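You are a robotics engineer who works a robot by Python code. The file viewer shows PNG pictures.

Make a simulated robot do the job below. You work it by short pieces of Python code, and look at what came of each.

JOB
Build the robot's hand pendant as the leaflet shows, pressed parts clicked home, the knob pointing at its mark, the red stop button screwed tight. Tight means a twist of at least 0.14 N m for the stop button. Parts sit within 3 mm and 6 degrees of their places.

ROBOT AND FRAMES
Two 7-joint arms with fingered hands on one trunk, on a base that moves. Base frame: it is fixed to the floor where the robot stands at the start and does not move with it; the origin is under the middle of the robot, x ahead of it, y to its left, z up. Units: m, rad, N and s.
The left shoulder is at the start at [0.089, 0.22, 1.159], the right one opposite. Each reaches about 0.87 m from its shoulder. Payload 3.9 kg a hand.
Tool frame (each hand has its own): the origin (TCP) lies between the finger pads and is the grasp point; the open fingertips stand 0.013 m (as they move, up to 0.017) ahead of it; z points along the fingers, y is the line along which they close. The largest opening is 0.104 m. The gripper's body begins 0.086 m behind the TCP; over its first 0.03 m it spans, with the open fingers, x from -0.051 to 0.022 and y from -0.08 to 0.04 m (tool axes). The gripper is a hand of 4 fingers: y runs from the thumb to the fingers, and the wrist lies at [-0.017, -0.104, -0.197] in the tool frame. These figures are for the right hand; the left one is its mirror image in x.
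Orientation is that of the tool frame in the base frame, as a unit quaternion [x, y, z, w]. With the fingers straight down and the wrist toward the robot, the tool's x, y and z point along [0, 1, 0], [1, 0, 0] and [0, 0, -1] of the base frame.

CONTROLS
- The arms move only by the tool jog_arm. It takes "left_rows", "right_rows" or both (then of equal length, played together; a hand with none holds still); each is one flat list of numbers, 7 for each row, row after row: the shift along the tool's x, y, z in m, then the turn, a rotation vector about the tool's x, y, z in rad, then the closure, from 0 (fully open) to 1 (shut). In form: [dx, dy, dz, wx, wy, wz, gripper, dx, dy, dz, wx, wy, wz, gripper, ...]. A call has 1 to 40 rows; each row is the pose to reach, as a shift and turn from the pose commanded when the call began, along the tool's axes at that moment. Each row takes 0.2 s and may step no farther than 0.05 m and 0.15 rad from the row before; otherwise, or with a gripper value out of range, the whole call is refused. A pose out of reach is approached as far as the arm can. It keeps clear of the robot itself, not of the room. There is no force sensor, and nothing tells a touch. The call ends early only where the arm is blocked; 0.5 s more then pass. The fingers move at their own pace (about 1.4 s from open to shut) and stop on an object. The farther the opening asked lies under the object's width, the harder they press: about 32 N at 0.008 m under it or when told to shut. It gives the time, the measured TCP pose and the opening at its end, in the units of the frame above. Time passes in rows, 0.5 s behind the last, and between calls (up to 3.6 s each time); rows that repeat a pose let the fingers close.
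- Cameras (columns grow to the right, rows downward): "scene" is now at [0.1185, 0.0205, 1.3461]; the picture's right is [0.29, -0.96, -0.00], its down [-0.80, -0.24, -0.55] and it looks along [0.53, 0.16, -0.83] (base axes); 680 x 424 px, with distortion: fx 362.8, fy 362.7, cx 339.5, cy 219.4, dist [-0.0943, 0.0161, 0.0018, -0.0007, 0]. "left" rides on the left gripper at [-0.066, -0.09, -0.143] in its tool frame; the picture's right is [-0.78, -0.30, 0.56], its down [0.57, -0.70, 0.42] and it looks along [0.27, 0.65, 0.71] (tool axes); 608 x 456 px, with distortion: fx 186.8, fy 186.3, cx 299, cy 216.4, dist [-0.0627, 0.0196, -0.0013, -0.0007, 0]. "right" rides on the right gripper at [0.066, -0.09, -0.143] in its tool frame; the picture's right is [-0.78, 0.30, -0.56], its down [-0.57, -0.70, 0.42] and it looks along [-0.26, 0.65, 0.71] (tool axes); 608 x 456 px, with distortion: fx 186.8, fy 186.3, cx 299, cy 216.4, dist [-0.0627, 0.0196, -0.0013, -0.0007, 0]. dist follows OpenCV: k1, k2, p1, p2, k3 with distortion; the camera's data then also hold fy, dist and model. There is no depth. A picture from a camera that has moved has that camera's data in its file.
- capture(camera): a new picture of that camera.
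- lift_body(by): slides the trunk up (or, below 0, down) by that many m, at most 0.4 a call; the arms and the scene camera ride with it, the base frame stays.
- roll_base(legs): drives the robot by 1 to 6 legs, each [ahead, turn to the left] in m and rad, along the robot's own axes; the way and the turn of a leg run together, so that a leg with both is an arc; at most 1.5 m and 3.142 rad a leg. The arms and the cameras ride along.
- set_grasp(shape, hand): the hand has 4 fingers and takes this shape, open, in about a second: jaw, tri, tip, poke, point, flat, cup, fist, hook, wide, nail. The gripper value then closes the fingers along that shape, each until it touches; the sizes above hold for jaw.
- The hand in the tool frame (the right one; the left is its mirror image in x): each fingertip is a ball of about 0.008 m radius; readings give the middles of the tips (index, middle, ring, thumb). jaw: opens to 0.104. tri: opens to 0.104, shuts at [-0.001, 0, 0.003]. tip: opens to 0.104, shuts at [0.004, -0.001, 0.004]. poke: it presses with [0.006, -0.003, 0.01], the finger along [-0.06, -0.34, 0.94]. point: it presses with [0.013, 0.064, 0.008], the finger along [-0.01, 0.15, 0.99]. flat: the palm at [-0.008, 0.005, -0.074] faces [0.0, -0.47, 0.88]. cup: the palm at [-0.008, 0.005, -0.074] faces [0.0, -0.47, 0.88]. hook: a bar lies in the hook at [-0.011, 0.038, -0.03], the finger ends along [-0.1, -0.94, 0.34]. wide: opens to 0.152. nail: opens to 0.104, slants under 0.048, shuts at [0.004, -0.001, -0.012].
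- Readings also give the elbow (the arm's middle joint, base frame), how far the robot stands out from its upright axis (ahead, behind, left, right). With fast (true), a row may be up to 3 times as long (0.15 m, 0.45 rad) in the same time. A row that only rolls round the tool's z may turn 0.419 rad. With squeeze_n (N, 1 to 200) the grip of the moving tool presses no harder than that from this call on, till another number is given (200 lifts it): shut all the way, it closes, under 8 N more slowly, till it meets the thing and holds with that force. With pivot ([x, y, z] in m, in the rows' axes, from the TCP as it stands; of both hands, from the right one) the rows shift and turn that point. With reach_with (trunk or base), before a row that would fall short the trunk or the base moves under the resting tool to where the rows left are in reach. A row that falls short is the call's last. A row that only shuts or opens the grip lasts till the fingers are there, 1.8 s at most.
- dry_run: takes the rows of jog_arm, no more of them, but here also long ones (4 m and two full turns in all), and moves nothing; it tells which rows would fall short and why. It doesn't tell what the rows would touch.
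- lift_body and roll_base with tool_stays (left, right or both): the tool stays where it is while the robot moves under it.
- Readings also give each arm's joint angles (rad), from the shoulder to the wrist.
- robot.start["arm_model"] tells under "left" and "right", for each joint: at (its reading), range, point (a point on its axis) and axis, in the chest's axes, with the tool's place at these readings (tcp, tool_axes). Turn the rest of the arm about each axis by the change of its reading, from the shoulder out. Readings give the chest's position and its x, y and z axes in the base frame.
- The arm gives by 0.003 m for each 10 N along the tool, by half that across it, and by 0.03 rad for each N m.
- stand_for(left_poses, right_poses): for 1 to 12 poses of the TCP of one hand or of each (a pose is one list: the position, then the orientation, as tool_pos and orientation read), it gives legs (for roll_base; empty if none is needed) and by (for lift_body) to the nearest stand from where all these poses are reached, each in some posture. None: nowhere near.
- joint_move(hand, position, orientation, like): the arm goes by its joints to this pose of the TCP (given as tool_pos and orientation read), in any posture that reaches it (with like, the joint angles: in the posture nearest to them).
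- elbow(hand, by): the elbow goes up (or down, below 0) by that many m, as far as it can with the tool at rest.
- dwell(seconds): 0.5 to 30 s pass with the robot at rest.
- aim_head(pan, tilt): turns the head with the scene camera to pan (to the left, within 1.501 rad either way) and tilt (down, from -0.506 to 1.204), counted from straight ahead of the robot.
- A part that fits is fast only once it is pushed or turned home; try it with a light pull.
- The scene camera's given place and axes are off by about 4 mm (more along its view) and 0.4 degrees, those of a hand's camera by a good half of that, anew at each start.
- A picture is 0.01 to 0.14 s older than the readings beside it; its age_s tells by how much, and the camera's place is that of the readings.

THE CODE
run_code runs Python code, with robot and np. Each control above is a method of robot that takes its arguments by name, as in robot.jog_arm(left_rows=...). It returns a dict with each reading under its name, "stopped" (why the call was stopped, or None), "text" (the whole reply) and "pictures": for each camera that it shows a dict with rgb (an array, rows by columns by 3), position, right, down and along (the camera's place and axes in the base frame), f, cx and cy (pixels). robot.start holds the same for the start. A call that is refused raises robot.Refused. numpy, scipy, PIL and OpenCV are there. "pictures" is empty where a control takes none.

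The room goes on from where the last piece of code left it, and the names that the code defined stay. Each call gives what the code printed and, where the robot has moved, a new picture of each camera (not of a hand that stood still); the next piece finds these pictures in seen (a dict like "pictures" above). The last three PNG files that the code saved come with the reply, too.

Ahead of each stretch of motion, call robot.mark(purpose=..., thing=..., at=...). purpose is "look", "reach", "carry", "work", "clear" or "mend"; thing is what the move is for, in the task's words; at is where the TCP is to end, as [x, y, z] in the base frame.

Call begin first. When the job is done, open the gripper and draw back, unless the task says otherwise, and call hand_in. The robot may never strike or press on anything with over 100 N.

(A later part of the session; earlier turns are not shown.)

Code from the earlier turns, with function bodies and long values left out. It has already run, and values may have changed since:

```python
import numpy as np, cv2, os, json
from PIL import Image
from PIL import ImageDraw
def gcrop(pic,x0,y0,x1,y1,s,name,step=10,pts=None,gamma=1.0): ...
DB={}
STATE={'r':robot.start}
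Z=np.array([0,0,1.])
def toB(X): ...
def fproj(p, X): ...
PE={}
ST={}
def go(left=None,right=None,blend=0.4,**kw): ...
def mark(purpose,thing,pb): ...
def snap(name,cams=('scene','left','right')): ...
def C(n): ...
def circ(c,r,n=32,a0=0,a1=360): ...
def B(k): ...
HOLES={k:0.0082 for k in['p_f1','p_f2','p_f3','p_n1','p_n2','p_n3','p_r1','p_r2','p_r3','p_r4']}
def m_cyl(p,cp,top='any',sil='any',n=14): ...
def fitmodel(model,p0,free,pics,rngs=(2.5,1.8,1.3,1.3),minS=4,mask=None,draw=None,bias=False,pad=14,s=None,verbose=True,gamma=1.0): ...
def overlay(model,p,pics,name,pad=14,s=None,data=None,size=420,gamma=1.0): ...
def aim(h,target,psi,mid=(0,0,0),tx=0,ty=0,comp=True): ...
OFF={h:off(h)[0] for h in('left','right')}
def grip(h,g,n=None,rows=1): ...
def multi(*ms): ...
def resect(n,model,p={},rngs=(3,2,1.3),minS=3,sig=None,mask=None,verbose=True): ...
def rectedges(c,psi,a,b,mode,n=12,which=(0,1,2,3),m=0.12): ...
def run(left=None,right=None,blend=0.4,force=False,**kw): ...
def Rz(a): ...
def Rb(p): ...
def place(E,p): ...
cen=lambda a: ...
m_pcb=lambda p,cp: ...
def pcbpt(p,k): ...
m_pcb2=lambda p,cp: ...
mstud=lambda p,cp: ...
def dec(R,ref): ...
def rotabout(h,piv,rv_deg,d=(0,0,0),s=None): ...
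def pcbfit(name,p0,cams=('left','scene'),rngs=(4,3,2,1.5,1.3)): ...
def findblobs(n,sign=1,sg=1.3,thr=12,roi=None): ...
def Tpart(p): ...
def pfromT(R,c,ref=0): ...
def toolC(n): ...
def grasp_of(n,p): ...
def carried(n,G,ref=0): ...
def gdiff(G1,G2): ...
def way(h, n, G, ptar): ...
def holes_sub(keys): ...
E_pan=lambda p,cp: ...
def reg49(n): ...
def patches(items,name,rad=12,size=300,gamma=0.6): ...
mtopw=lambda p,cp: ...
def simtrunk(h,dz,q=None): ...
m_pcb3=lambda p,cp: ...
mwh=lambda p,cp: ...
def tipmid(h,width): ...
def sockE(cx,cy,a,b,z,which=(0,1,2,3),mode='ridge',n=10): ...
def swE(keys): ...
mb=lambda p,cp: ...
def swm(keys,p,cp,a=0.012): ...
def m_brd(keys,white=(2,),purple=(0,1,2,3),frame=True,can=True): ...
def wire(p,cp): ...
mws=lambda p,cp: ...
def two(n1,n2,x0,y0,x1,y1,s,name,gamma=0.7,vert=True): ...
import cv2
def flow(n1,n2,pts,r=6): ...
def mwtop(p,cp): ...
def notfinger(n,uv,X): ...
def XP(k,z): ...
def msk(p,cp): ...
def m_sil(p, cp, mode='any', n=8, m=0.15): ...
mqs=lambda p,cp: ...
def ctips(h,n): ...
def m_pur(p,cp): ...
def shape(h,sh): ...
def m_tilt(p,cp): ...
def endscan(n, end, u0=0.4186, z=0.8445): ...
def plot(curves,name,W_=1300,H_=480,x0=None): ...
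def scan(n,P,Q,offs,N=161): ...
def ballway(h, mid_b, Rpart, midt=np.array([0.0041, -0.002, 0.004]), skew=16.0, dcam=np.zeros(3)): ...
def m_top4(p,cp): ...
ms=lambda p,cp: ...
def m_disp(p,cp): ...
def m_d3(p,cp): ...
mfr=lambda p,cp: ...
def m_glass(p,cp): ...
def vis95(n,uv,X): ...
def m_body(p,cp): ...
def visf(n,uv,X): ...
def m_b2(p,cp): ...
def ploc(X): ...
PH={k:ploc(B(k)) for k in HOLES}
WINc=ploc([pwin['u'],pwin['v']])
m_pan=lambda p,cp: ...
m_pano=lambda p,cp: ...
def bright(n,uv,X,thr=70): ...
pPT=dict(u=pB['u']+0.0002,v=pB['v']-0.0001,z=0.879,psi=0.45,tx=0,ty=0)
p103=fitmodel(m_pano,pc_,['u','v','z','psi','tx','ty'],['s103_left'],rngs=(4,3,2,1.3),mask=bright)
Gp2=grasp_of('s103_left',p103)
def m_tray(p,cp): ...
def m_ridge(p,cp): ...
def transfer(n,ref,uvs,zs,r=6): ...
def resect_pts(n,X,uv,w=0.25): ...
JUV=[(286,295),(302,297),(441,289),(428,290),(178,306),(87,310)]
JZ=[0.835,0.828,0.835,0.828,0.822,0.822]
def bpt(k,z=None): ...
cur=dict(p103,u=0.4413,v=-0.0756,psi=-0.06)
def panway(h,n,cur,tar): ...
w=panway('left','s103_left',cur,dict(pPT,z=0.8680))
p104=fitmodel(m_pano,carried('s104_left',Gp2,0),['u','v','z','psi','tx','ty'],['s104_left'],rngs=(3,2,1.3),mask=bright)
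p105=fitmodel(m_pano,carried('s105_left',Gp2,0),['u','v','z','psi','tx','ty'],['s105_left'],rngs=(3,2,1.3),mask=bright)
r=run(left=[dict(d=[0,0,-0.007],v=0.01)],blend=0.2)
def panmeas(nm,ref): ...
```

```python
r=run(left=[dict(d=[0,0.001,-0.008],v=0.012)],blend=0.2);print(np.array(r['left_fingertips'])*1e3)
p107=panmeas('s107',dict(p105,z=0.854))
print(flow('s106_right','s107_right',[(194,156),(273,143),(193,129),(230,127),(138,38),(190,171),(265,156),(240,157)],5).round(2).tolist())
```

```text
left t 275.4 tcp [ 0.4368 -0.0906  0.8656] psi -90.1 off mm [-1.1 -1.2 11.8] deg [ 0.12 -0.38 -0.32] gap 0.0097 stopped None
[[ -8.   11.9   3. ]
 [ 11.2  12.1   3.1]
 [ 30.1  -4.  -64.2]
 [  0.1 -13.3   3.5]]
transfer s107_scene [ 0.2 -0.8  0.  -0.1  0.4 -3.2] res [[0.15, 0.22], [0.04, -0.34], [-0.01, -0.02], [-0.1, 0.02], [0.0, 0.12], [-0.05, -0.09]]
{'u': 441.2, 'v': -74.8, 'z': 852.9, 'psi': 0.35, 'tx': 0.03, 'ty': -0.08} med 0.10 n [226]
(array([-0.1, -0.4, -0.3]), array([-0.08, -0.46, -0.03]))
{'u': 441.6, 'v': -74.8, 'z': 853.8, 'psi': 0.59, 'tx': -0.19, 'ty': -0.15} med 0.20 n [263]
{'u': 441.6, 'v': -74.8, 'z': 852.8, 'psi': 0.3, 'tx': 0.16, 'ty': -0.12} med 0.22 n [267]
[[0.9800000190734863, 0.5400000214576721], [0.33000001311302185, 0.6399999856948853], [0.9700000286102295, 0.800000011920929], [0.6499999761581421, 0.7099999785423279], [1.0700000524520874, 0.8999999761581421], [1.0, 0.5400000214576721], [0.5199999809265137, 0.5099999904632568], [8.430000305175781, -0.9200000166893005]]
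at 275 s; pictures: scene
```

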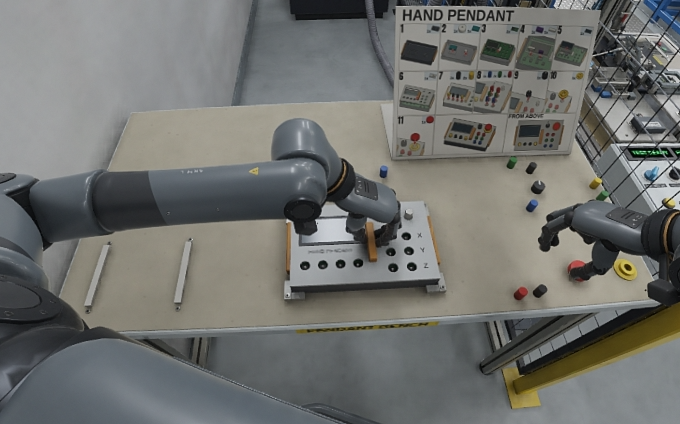

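```python
mark('work','front panel',ST['left'][:3]+[0,0,0.0135])
r=run(left=[dict(d=[0,-0.001,0.010],v=0.025),dict(d=[0,0,0.0035],v=0.01)],blend=0.2)
p108=panmeas('s108',dict(p105,z=0.856))
pts_={'pan_nr':(194,156),'pan_fr':(273,143),'f3':(193,129),'r4':(138,38),'jig_nr':(190,171),'jig_fr':(274,153),'handleR':(216,162),'handleR2':(262,152),'stud':(254,123)}
f=flow('s106_right','s108_right',list(pts_.values()),4);print({k:[round(float(y),2) for y in x] for k,x in zip(pts_,f)})
two('s106_right','s108_right',170,110,290,185,8,'a.png',gamma=0.7)
```

```text
left t 276.7 tcp [ 0.4369 -0.091   0.8663] psi -90.0 off mm [-0.9 -0.6 -1. ] deg [ 0.22  0.18 -0.21] gap 0.0106 stopped None
transfer s108_scene [ 0.3 -0.8 -0.1 -0.1  0.2 -3.4] res [[0.01, 0.14], [0.21, -0.22], [-0.02, 0.03], [-0.08, -0.01], [0.05, 0.01], [-0.1, -0.01]]
{'u': 442.0, 'v': -74.7, 'z': 853.2, 'psi': 0.43, 'tx': 0.06, 'ty': -0.11} med 0.11 n [223]
(array([-0.1, -0.4,  0.2]), array([-0.21,  0.08, -0.02]))
{'u': 441.6, 'v': -74.8, 'z': 854.1, 'psi': 0.65, 'tx': -0.34, 'ty': -0.19} med 0.30 n [262]
{'u': 441.6, 'v': -74.8, 'z': 853.6, 'psi': 0.34, 'tx': -0.03, 'ty': -0.32} med 0.29 n [277]
{'pan_nr': [-0.26, 0.36], 'pan_fr': [-0.12, 0.23], 'f3': [-0.22, 0.38], 'r4': [-0.53, 0.15], 'jig_nr': [-0.16, 0.35], 'jig_fr': [0.02, 0.08], 'handleR': [-0.01, 0.13], 'handleR2': [-0.1, 0.26], 'stud': [-0.14, 0.11]}
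at 277 s; pictures: scene, t.png, a.png
```

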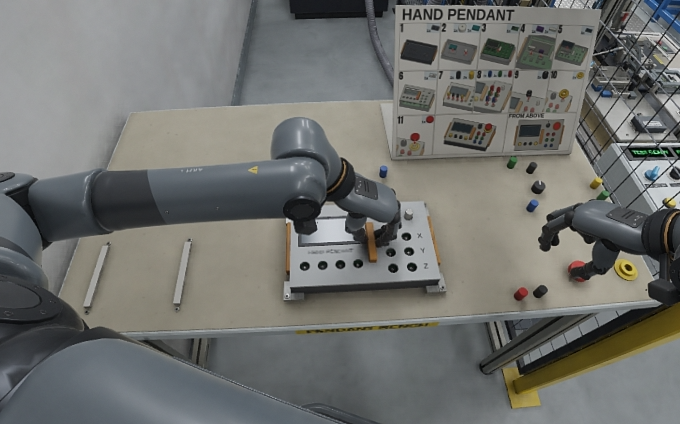

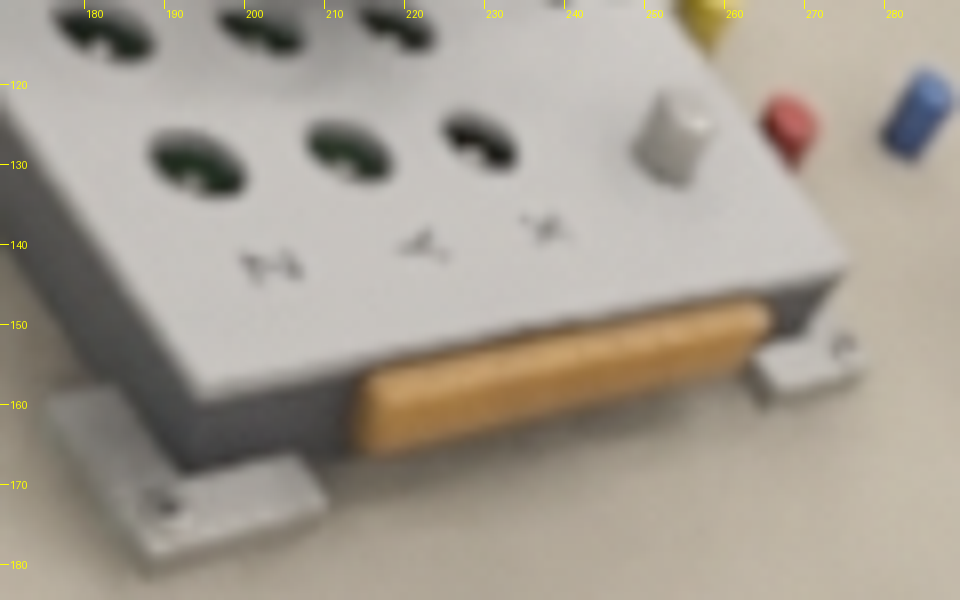

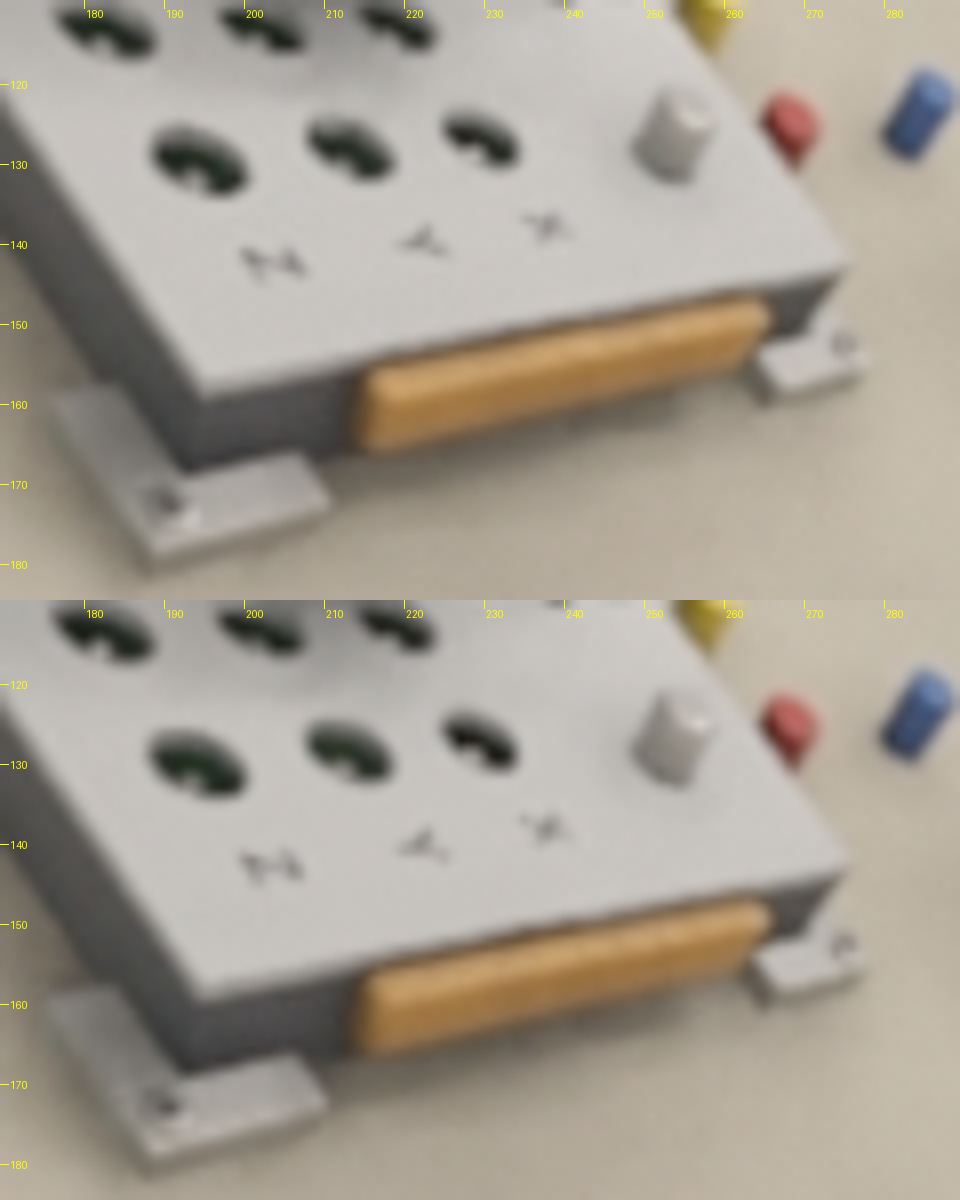

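```python
def fingmodel(h,T):
    sx=1 if h=='right' else -1;T=np.array(T);i,t=T[0],T[3]
    return [(i+[0,-0.001,0.001],0.0065),(i+[sx*0.001,0.019,-0.009],0.009),(t,0.008),(t+[0,-0.023,-0.007],0.011)]
def spheres(S):
    def model(p,cp):
        out=[]
        for c,r_ in S:
            d=cp-c;d/=np.linalg.norm(d);e1=np.cross(d,Z);e1/=np.linalg.norm(e1);e2=np.cross(d,e1);a=np.linspace(0,2*np.pi,28,endpoint=False)[:,None]
            O=np.cos(a)*e1+np.sin(a)*e2;out.append((c+r_*O,np.cross(d,O),O,'any'))
        return out
    return model
ims=[]
for nm,T in(('s77',[[8.3,16.6,4.4],0,0,[-1,-21,2.3]]),('s69',[[8.6,15.4,3.8],0,0,[-0.6,-16.6,3.4]])):
    T=np.array([x if x else [0,0,0] for x in T])*1e-3;P,R=toolC(nm+'_right');S=[(toB(P+R@c),r_) for c,r_ in fingmodel('right',T)]
    pics=[nm+'_scene',nm+'_right']+([nm+'_left'] if nm+'_left' in DB else [])
    overlay(spheres(S),{},pics,'t.png',size=520,pad=16,gamma=0.55);ims.append(Image.open('t.png').copy())
out=Image.new('RGB',(max(i.width for i in ims),sum(i.height for i in ims)));y=0
for i in ims:out.paste(i,(0,y));y+=i.height
out.save('a.png')
gcrop(DB['s68_left'],315,20,415,130,9,'b.png',gamma=0.55)
```

```text
at 277 s; pictures: t.png, a.png, b.png
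```

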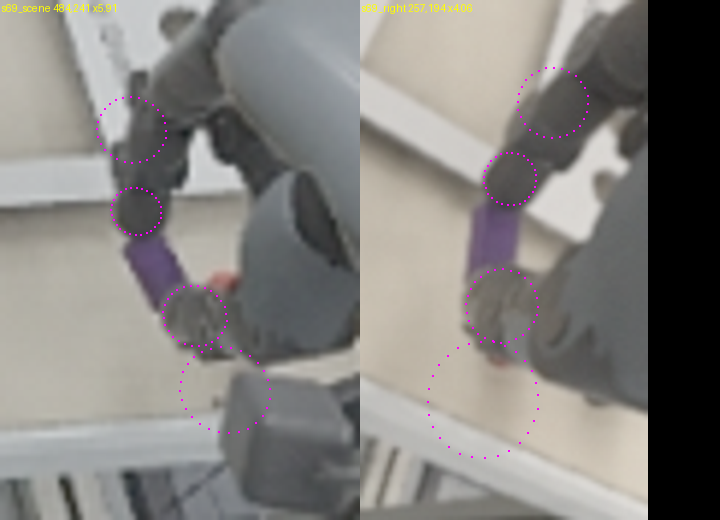

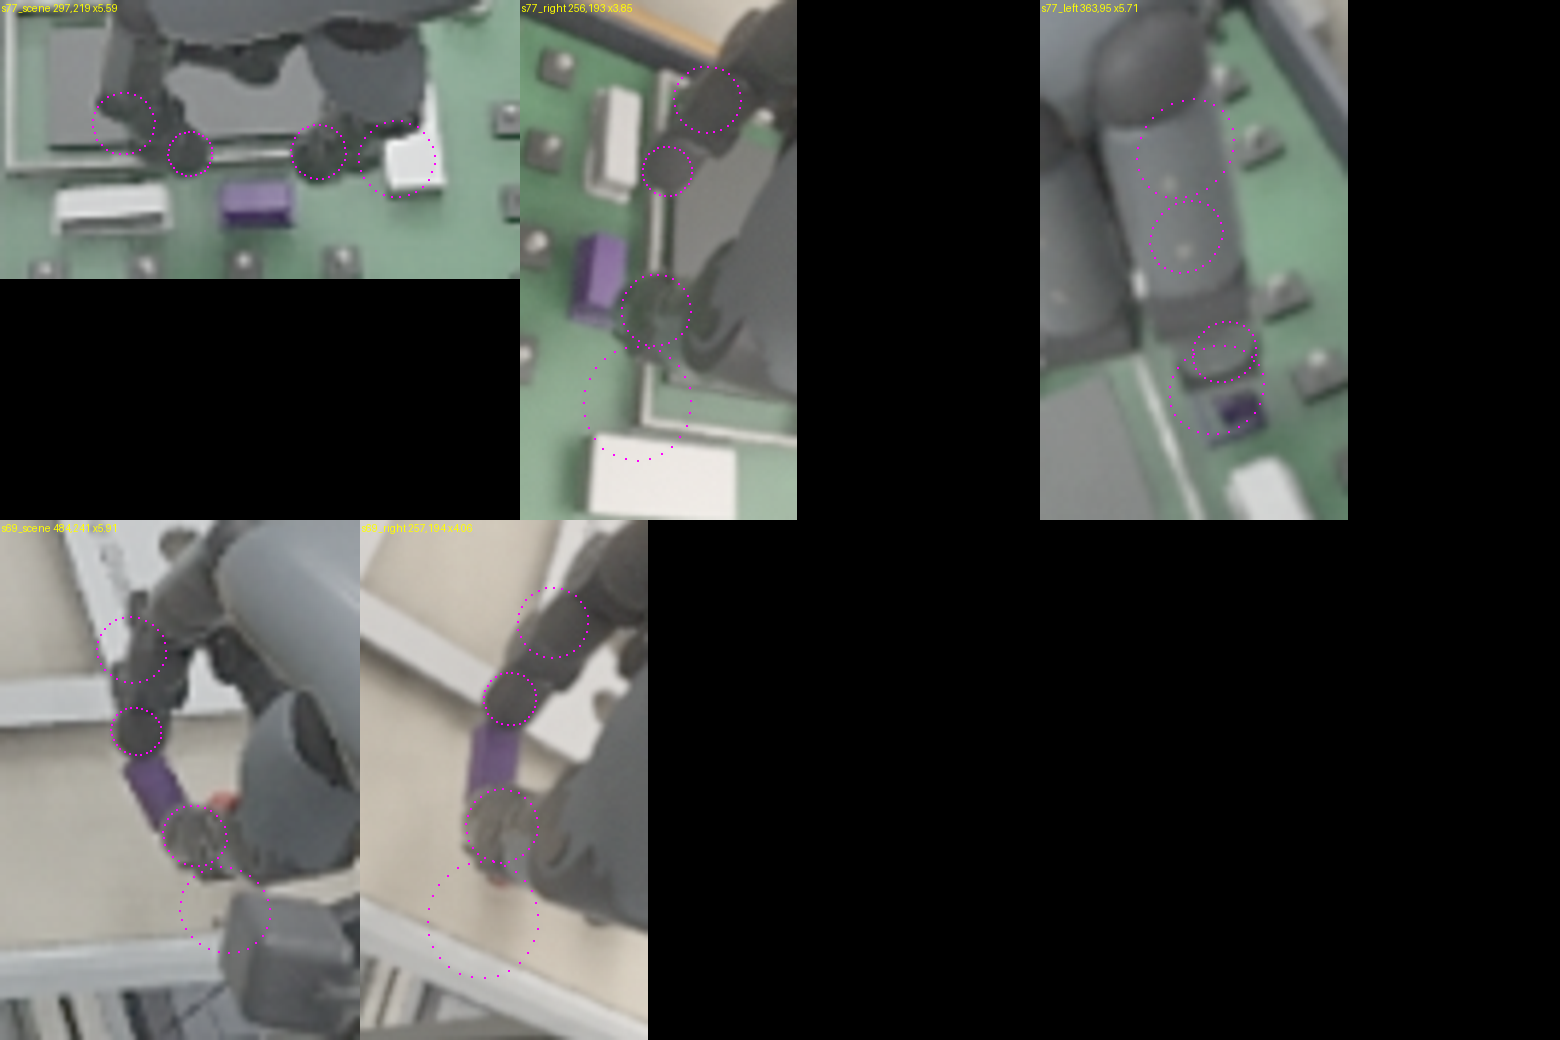

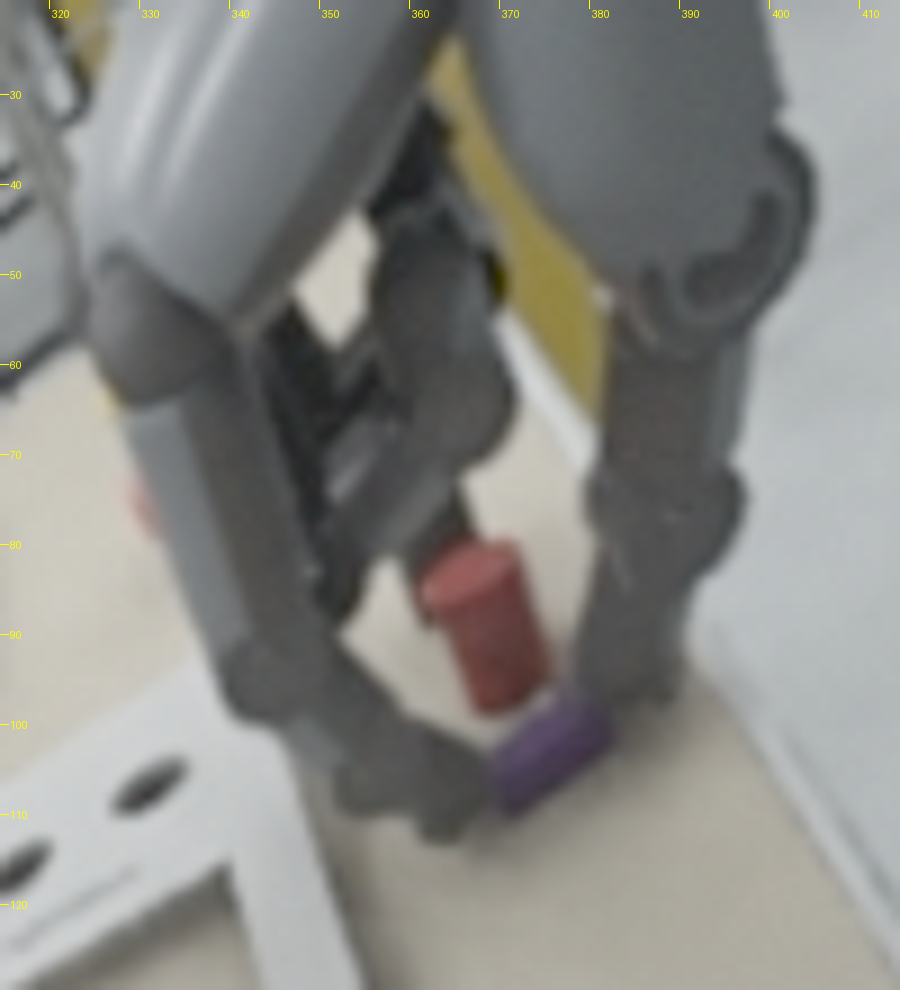

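```python
def rectify(n,P,R,x,yr=(-0.075,0.075),zr=(-0.08,0.02),s=9000,gamma=0.55):
    ys=np.arange(yr[0],yr[1],1/s);zs=np.arange(zr[0],zr[1],1/s);Y,Zz=np.meshgrid(ys,zs)
    X=P+np.c_[np.full(Y.size,x),Y.ravel(),Zz.ravel()]@R.T;uv=fproj(C(n),X).astype(np.float32)
    a=cv2.remap(DB[n]['rgb'],uv[:,0].reshape(Y.shape),uv[:,1].reshape(Y.shape),cv2.INTER_CUBIC);im=Image.fromarray((255*(a/255.)**gamma).astype(np.uint8));d=ImageDraw.Draw(im)
    for y in np.arange(np.ceil(yr[0]*100),yr[1]*100):d.line([((y/100-yr[0])*s,0),((y/100-yr[0])*s,im.height)],fill=(255,255,0));d.text(((y/100-yr[0])*s+2,2),'%d'%(y*10),fill=(255,0,0))
    for z in np.arange(np.ceil(zr[0]*100),zr[1]*100):d.line([(0,(z/100-zr[0])*s),(im.width,(z/100-zr[0])*s)],fill=(255,255,0));d.text((2,(z/100-zr[0])*s+2),'%d'%(z*10),fill=(255,0,0))
    return im
P,R=toolC('s68_right');print(R.T@(C('s68_left')['position']-P))
rectify('s68_left',P,R,0.004).save('a.png')
```

```text
[ 0.2882  0.0003 -0.1684]
at 277 s; pictures: a.png
```

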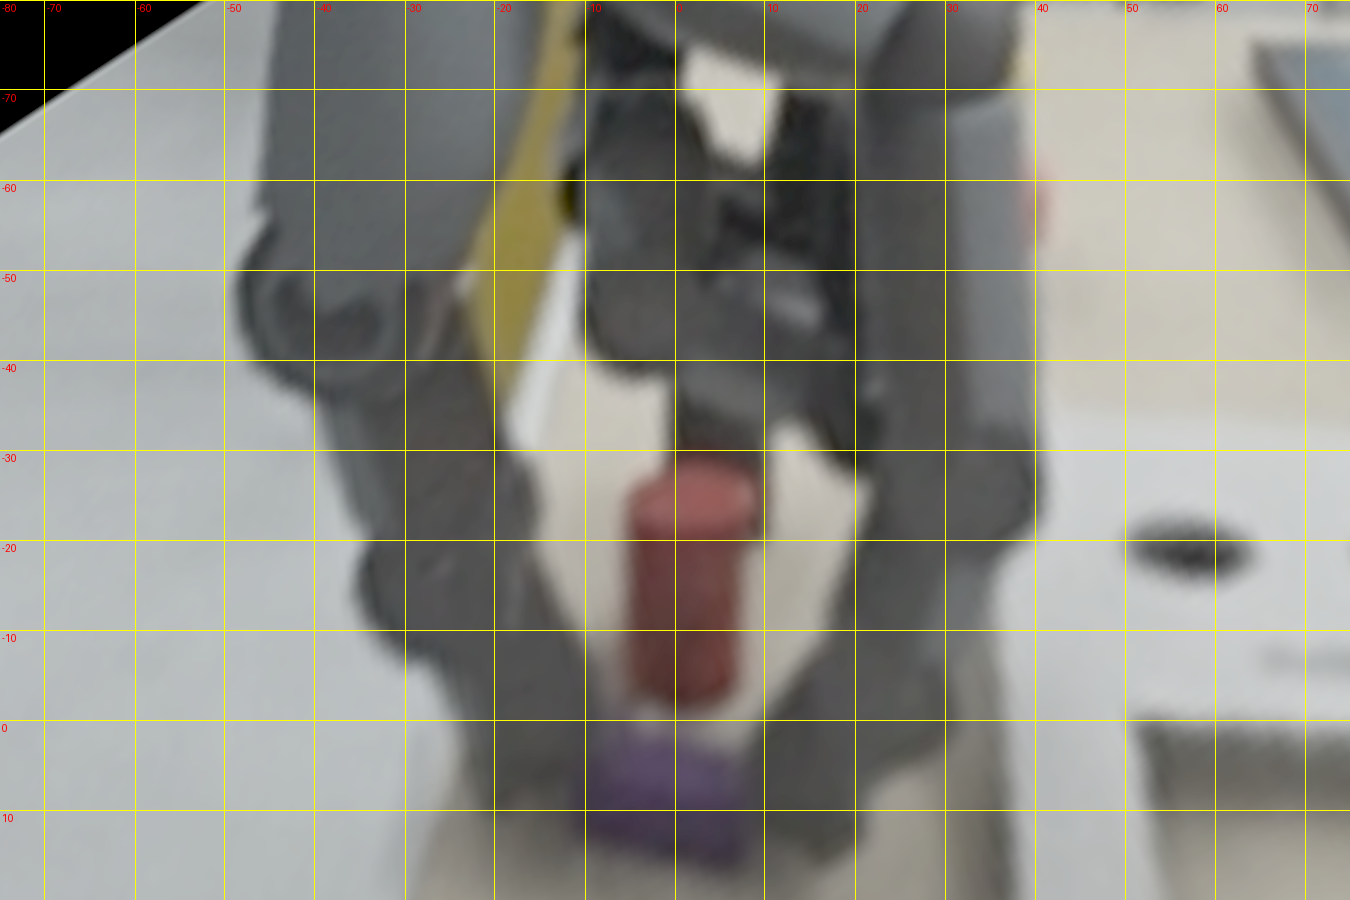

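```python
pP=dict(u=0.4415,v=-0.0748,z=0.8536,psi=0.42,tx=0,ty=0)
def hole(k):return np.r_[Rz(pP['psi'])[:2,:2]@PH['p_'+k]+[pP['u'],pP['v']],pP['z']]
def capmid(h):return np.array([0.0038*(1 if h=='right' else -1),-0.0006,0.0034])
OFF['left']=np.array([-0.0005,0,0.002])
X=B('yel1');print(X)
tg=aim('left',[X[0],X[1],0.8388],-70,capmid('left'));print(tg)
mark('clear','front panel',ST['left'][:3]+[0,0,0.03])
r=go(left=[dict(d=[0,0,-0.002],t=0.2)],blend=0.01)
r=grip('left',1-0.024/0.104)
r=run(left=[dict(d=[0,0,0.02],v=0.07),dict(p=[0.46,-0.085,0.905],psi=-85,v=0.1)])
mark('reach','yellow cap',tg)
shape('left','tip')
r=run(left=[dict(p=tg+[-0.005,0,0.055],psi=-70,tx=0,ty=0,g=1-0.025/0.104,v=0.12),dict(p=tg+[0,0,0.018],v=0.07)],squeeze_n=6)
print(np.array(r['left_fingertips'])*1e3)
snap('s109')
```

```text
[ 0.5596 -0.0986  0.8412]
[ 0.5638 -0.0979  0.8402]
left t 277.1 tcp [ 0.4378 -0.0921  0.8677] psi -90.1 off mm [-0.1 -1.7  2.4] deg [ 0.07 -0.02 -0.32] gap 0.0106 stopped None
left t 278.5 tcp [ 0.4372 -0.0894  0.8672] psi -90.1 off mm [-0.6  1.   1.9] deg [ 0.2   0.07 -0.32] gap 0.024 stopped None
[[ -8.2  19.    4.2]
 [ 11.5  20.5   4.1]
 [ 30.   -6.8 -55.1]
 [  0.7 -20.3   3.3]]
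left t 280.0 tcp [ 0.4601 -0.0843  0.9087] psi -85.3 off mm [0.1 0.7 3.7] deg [ 0.23  0.11 -0.27] gap 0.0242 stopped None
tip [[-11.8, 57.0, 3.2], [11.8, -4.0, -43.2], [30.4, -6.2, -53.8], [0.5, -58.8, 1.6]]
left t 283.2 tcp [ 0.5625 -0.0977  0.8593] psi -70.3 off mm [-1.3  0.2  1.1] deg [-0.11  0.35 -0.29] gap 0.0248 stopped None
[[ -7.4  18.3   4.4]
 [ 10.4  -3.1 -45.7]
 [ 29.9  -6.5 -55.3]
 [  0.3 -21.8   3.7]]
at 283 s; pictures: scene, left
```

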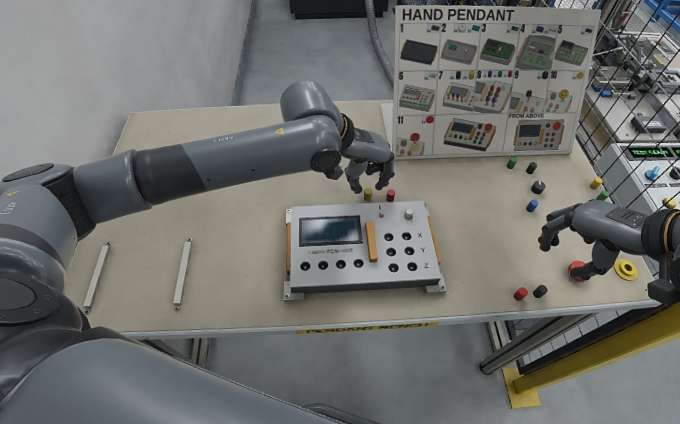

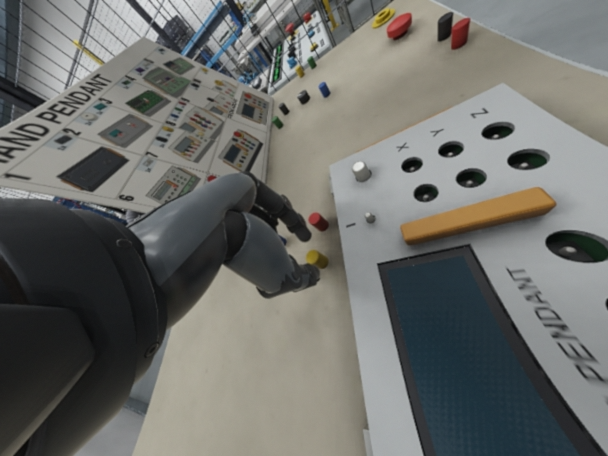

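```python
USED=set()
def m_pnl(p,cp):
    E=[circ(np.r_[PH[k],0],r_,16)+('+',) for k,r_ in HOLES.items() if k[2:] not in USED|{'stop','knob'}]
    E+=rectedges([WINc[0],WINc[1],0],0,0.060,0.1118,'+',n=14,m=0.1)
    E+=rectedges([0,0,0],0,0.160,0.250,'any',n=20,m=0.05)
    return place(E,pP)
def rs(n,rngs=(3,2,1.3),verbose=True):
    PE.pop(n,None);resect(n,m_pnl,{},rngs=rngs,mask=bright,verbose=verbose)
def m_cap(p,cp,n=14):
    R=Rb(dict(p,psi=0));c=np.array([p['u'],p['v'],p['z']]);l=R.T@(cp-c)
    E=m_cyl(dict(u=0,v=0,z=0,r=p['r'],h=p['h']),l,top=p.get('_top','any'),n=n)
    return [(e[0]@R.T+c,e[1]@R.T,e[2]@R.T,e[3]) for e in E]
def fingers_of(h,n):
    P,R=toolC(n);T=np.array(STATE['r'][h+'_fingertips']);sx=1 if h=='right' else -1;i,t=T[0],T[3];S=[]
    for a,b,r0,r1 in((i,i+[sx*0.001,0.009,-0.008],0.007,0.008),(i+[sx*0.001,0.009,-0.008],i+[sx*0.002,0.016,-0.03],0.008,0.010),(i+[sx*0.002,0.016,-0.03],i+[sx*0.003,0.014,-0.075],0.010,0.011),(t,t+[0,-0.008,-0.02],0.0085,0.011),(t+[0,-0.008,-0.02],t+[0,-0.019,-0.05],0.011,0.015),(t+[0,-0.019,-0.05],t+[0,-0.014,-0.09],0.015,0.018)):
        for s in np.linspace(0,1,5):S.append((toB(P+R@(a+(b-a)*s)),r0+(r1-r0)*s))
    return S
def occl(S,margin=0.0008):
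    def mask(n,uv,X):
        cp=toB(C(n)['position']);ok=np.ones(len(X),bool);D=X-cp;L=np.linalg.norm(D,axis=1);D=D/L[:,None]
        for c,r_ in S:
            t=np.clip(D@(c-cp),0,L+0.001);ok&=np.linalg.norm(cp+D*t[:,None]-c,axis=1)>r_+margin
        return ok
    return mask
for n in['s109_left','s109_scene','s109_right']:rs(n)
S=fingers_of('left','s109_left');c0=dict(u=X[0],v=X[1],z=0.842,r=0.0075,h=0.0215,tx=0,ty=0)
c1=fitmodel(m_cap,c0,['u','v'],['s109_left'],rngs=(2.5,1.8,1.2),mask=occl(S))
c2=fitmodel(m_cap,c1,['u','v','z','r'],['s109_left','s109_scene','s109_right'],rngs=(2,1.5,1.2),mask=occl(S))
for k in['red1','red2','black2','blue2']:
    X_=B(k);fitmodel(m_cap,dict(c0,u=X_[0],v=X_[1]),['u','v','z','r','h'],['s109_left','s109_scene','s109_right'],rngs=(2.5,1.8,1.2))
overlay(multi((m_cap,c1),(spheres(S[::4]),{})),{},['s109_left','s109_scene'],'a.png',size=700,gamma=0.6);print(ctips('left','s109_left'))
```

```text
resect s109_left [ 0.2  0.1 -0.8  4.7  2.6  1.8] n 190 med 0.19
resect s109_scene [-0.4 -0.7 -0.4 -0.6 -0.5  2.8] n 293 med 0.10
resect s109_right [-1.9 -0.6  1.8  3.  -0.8  0.2] n 272 med 0.20
{'u': 559.1, 'v': -98.0, 'z': 842.0, 'r': 7.5, 'h': 21.5, 'tx': 0.0, 'ty': 0.0} med 0.24 n [45]
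{'u': 558.8, 'v': -97.7, 'z': 842.6, 'r': 7.5, 'h': 21.5, 'tx': 0.0, 'ty': 0.0} med 0.20 n [45, 50, 35]
{'u': 553.5, 'v': -142.6, 'z': 842.6, 'r': 7.4, 'h': 22.4, 'tx': 0.0, 'ty': 0.0} med 0.15 n [52, 53, 31]
{'u': 334.4, 'v': -339.3, 'z': 842.8, 'r': 7.5, 'h': 22.2, 'tx': 0.0, 'ty': 0.0} med 0.18 n [51, 52, 52]
{'u': 336.5, 'v': -375.5, 'z': 843.0, 'r': 7.4, 'h': 22.1, 'tx': 0.0, 'ty': 0.0} med 0.13 n [53, 52, 50]
{'u': 515.5, 'v': -424.8, 'z': 842.7, 'r': 7.4, 'h': 21.9, 'tx': 0.0, 'ty': 0.0} med 0.10 n [51, 52, 0]
[[ 0.5606 -0.1174  0.8557]
 [ 0.5706 -0.0912  0.9057]
 [ 0.588  -0.0815  0.9151]
 [ 0.5546 -0.077   0.8563]]
at 283 s; pictures: a.png
```

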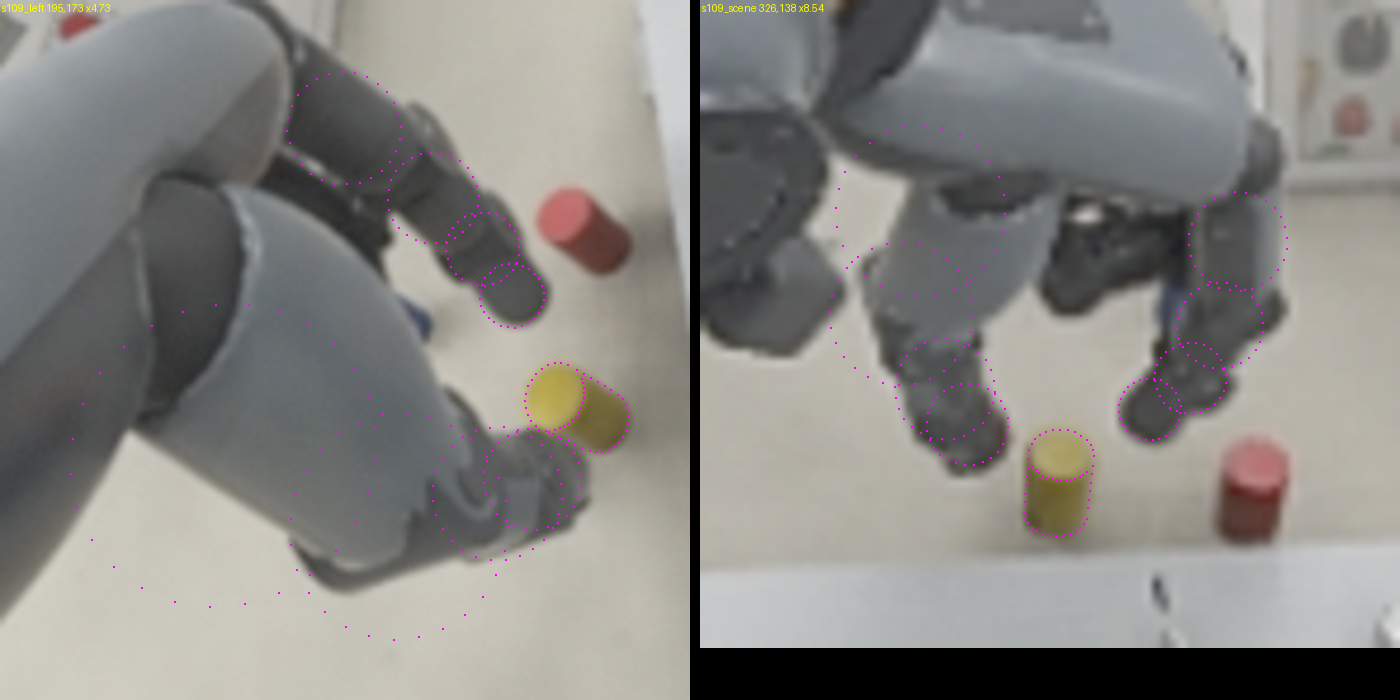

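```python
import inspect
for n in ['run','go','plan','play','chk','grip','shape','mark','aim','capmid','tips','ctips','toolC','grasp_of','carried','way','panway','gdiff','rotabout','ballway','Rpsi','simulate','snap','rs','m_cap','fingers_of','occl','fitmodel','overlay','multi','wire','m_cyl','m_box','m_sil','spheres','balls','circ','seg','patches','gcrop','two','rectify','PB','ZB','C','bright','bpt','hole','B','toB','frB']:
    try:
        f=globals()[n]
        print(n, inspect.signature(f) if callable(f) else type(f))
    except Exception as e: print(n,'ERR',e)
print(ST, OFF, USED)
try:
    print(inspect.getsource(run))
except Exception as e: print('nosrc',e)
snap('s110',['scene','left','right'])
from PIL import Image
for c in ['scene','left','right']:
    Image.fromarray(DB['s110_'+c]['rgb']).resize((DB['s110_'+c]['rgb'].shape[1]*2,DB['s110_'+c]['rgb'].shape[0]*2),Image.LANCZOS).save(f'v_{c}.png')
```

```text
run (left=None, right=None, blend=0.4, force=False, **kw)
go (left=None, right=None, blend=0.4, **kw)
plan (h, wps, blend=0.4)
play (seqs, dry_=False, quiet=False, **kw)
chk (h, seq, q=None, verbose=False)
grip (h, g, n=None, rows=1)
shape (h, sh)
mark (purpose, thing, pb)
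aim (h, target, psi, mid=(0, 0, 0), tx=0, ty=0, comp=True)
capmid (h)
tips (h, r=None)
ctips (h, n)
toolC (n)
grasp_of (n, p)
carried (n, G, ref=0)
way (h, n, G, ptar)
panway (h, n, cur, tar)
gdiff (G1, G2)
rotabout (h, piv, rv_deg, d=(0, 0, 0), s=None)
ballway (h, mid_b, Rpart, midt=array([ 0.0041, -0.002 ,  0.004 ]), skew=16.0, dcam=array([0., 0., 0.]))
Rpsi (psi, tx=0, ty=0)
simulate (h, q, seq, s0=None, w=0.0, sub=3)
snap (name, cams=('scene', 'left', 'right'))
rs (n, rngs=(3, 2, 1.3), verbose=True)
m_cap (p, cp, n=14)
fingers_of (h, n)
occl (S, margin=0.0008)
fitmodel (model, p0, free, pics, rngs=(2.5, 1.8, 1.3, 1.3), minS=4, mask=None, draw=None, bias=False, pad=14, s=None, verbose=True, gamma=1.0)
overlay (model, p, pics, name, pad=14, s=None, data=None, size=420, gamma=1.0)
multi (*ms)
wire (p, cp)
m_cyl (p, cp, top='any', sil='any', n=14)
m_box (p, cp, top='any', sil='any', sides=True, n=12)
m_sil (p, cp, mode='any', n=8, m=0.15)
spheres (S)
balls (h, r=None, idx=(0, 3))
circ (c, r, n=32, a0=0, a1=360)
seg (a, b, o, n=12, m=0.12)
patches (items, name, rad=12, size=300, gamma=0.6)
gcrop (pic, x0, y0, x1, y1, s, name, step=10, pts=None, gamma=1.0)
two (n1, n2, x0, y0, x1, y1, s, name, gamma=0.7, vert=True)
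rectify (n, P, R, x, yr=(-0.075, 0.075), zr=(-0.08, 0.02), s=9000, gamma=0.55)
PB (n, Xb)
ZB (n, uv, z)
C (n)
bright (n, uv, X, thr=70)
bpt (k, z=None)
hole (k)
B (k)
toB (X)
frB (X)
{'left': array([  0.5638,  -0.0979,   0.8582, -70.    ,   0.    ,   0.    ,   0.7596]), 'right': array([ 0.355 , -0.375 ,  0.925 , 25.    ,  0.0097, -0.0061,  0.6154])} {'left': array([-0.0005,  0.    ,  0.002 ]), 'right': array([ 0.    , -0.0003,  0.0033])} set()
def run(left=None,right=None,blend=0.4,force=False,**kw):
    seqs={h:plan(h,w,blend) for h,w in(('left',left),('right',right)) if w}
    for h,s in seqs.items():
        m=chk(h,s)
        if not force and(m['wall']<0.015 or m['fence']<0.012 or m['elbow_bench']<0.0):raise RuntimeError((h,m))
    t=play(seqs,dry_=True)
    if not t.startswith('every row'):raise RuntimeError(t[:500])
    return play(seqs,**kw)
at 283 s; pictures: v_scene.png, v_left.png, v_right.png
```

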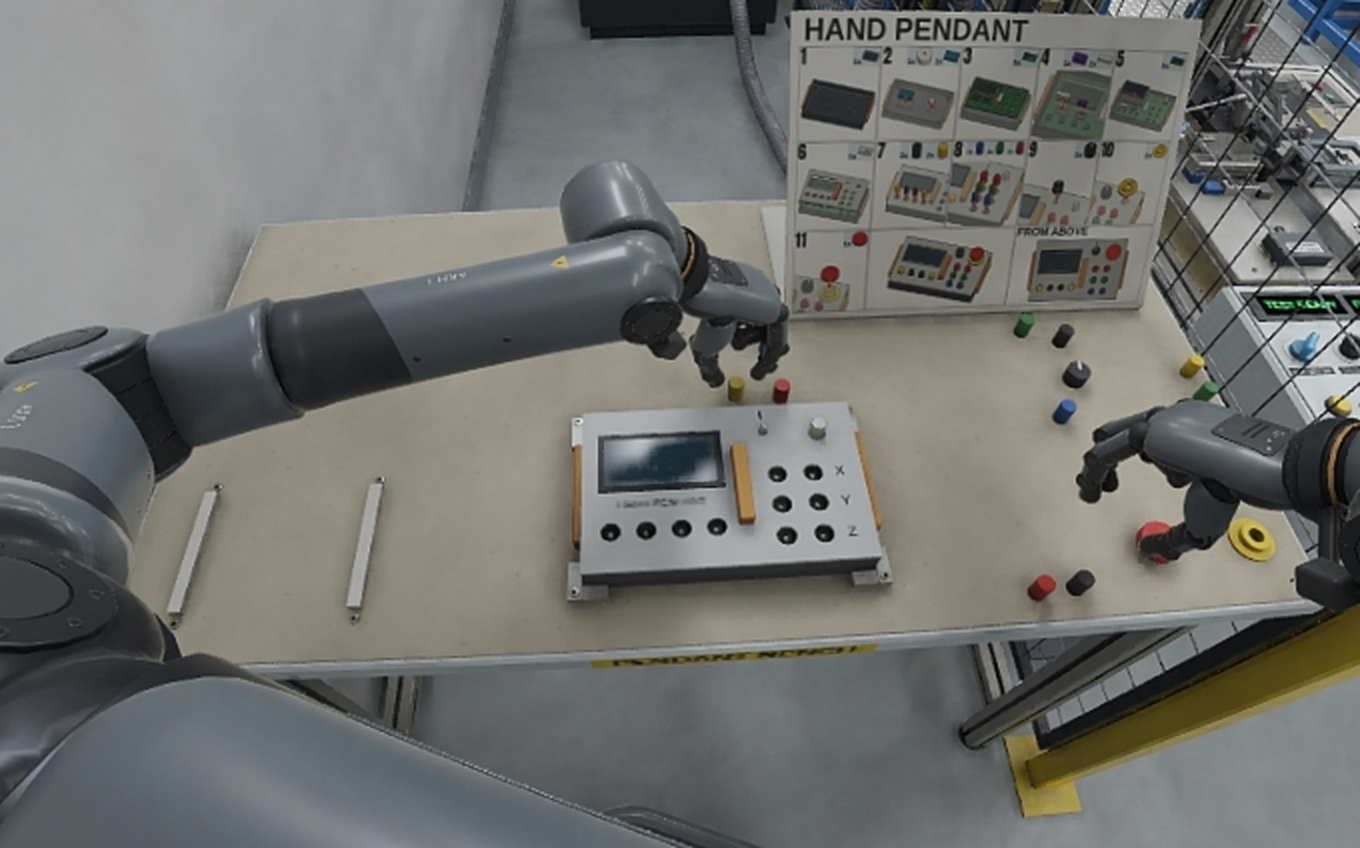

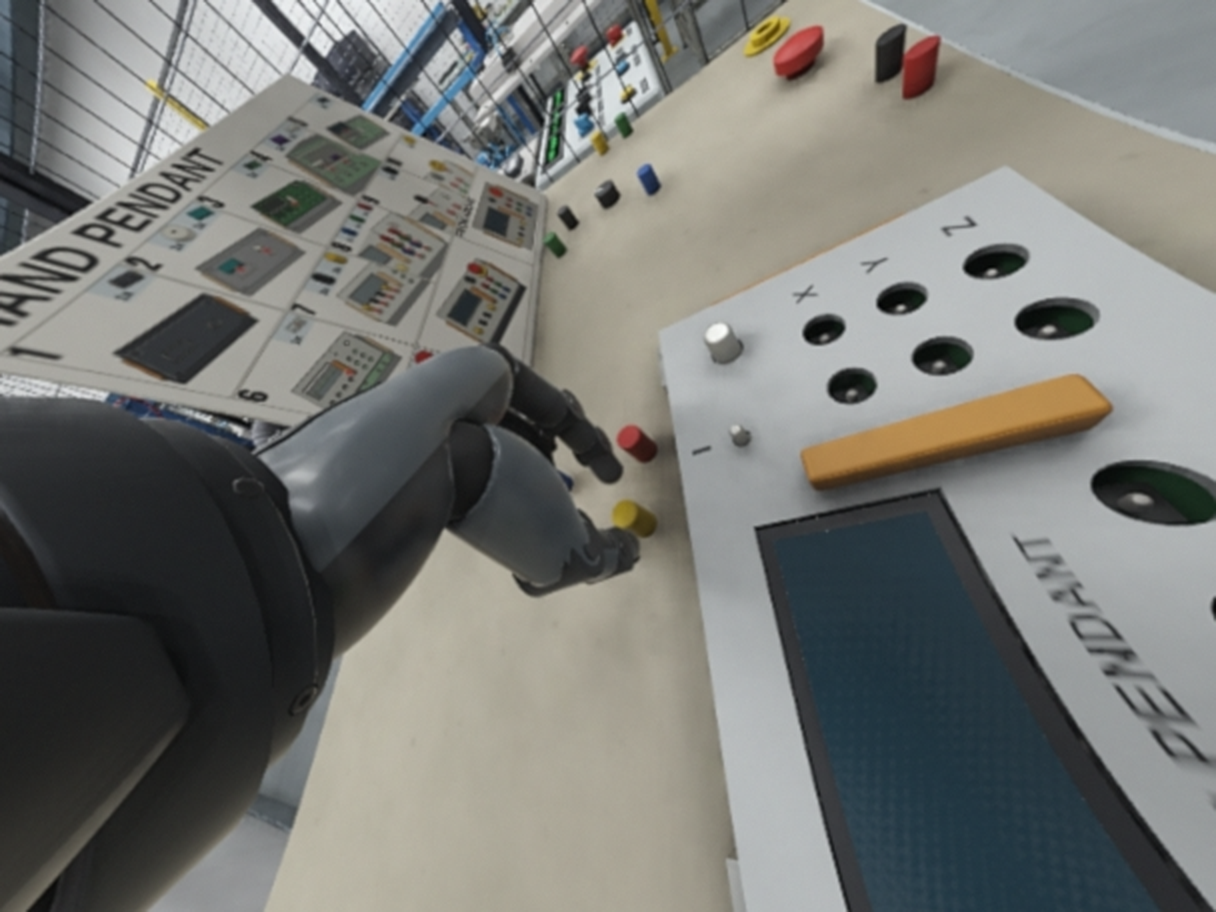

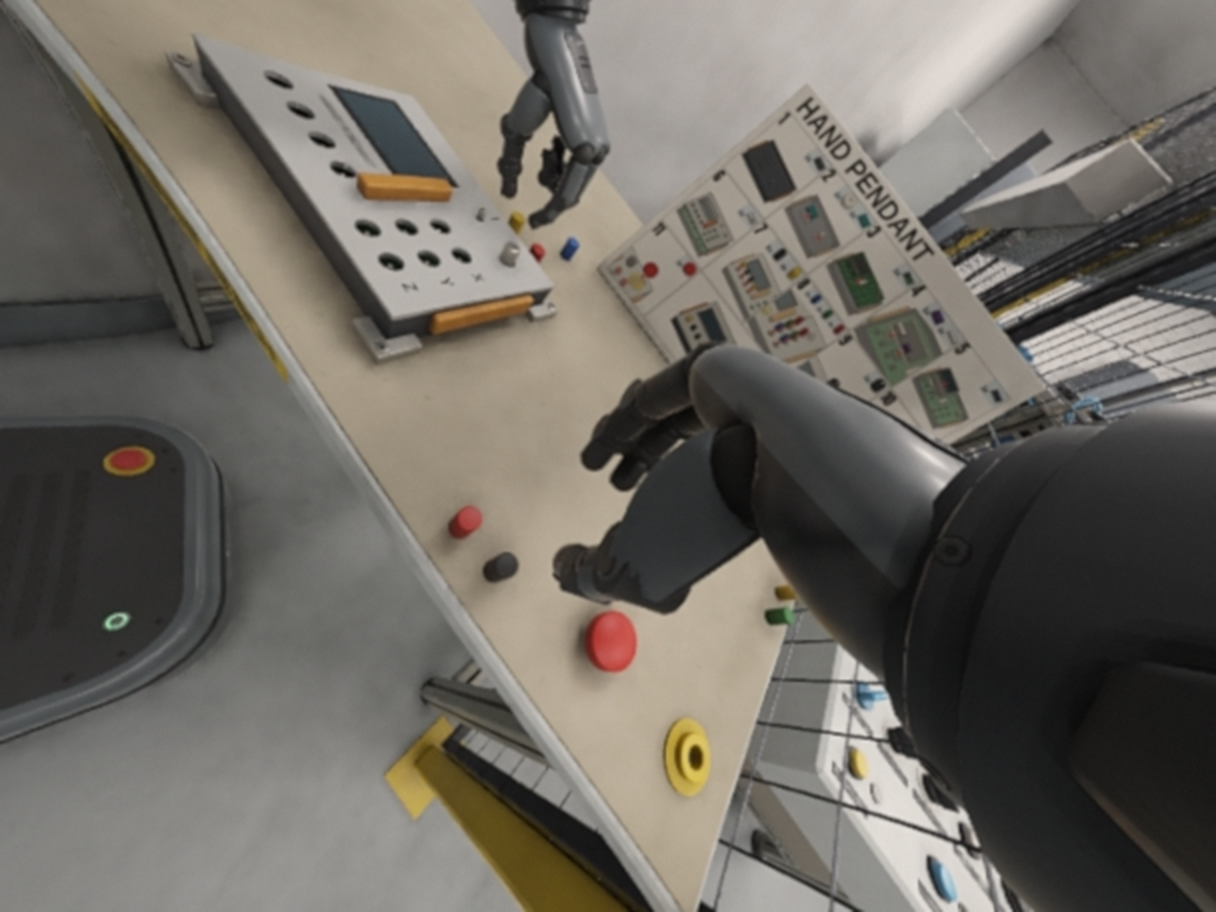

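```python
p=ST['left'][:3]+[0.0013,-0.0005,-0.0164]
mark('reach','yellow button cap',p)
r=run(left=[dict(p=p,v=0.06)])
r=grip('left',1.0,8)
snap('s111')
for c in ['scene','left','right']: rs('s111_'+c)
print(ctips('left','s111_left')*1e3)
mk=occl(fingers_of('left','s111_left'))
pc=fitmodel(m_cap,dict(u=0.5589,v=-0.0978,z=0.8427,r=0.0075,h=0.022,tx=0,ty=0),['u','v'],['s111_scene','s111_left','s111_right'],mask=mk,draw='a.png')
```

```text
left t 284.3 tcp [ 0.5647 -0.0985  0.8433] psi -70.3 off mm [-0.4 -0.1  1.5] deg [-0.11  0.23 -0.29] gap 0.0241 stopped None
left t 285.8 tcp [ 0.5646 -0.0985  0.8433] psi -70.3 off mm [-0.5 -0.1  1.5] deg [-0.11  0.23 -0.29] gap 0.0106 stopped None
[[ -7.8  10.4   3.7]
 [ 10.5  -3.3 -52.4]
 [ 29.6  -6.9 -59.7]
 [  0.5 -13.4   2.7]]
resect s111_scene [-0.4 -0.6 -0.5 -0.6 -0.5  2.8] n 294 med 0.10
resect s111_left [-0.5  0.6 -0.8  4.8  1.9  0.7] n 173 med 0.18
resect s111_right [-2.2 -0.6  2.2  3.8 -0.7  0.5] n 269 med 0.20
[[ 560.2359 -110.2382  840.2421]
 [ 573.2442  -91.0073  896.1951]
 [ 590.0971  -81.2265  903.3629]
 [ 560.1459  -85.0289  841.1432]]
{'u': 560.0, 'v': -97.4, 'z': 842.7, 'r': 7.5, 'h': 22.0, 'tx': 0.0, 'ty': 0.0} med 0.19 n [31, 30, 18]
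at 286 s; pictures: scene, left, a.png
```

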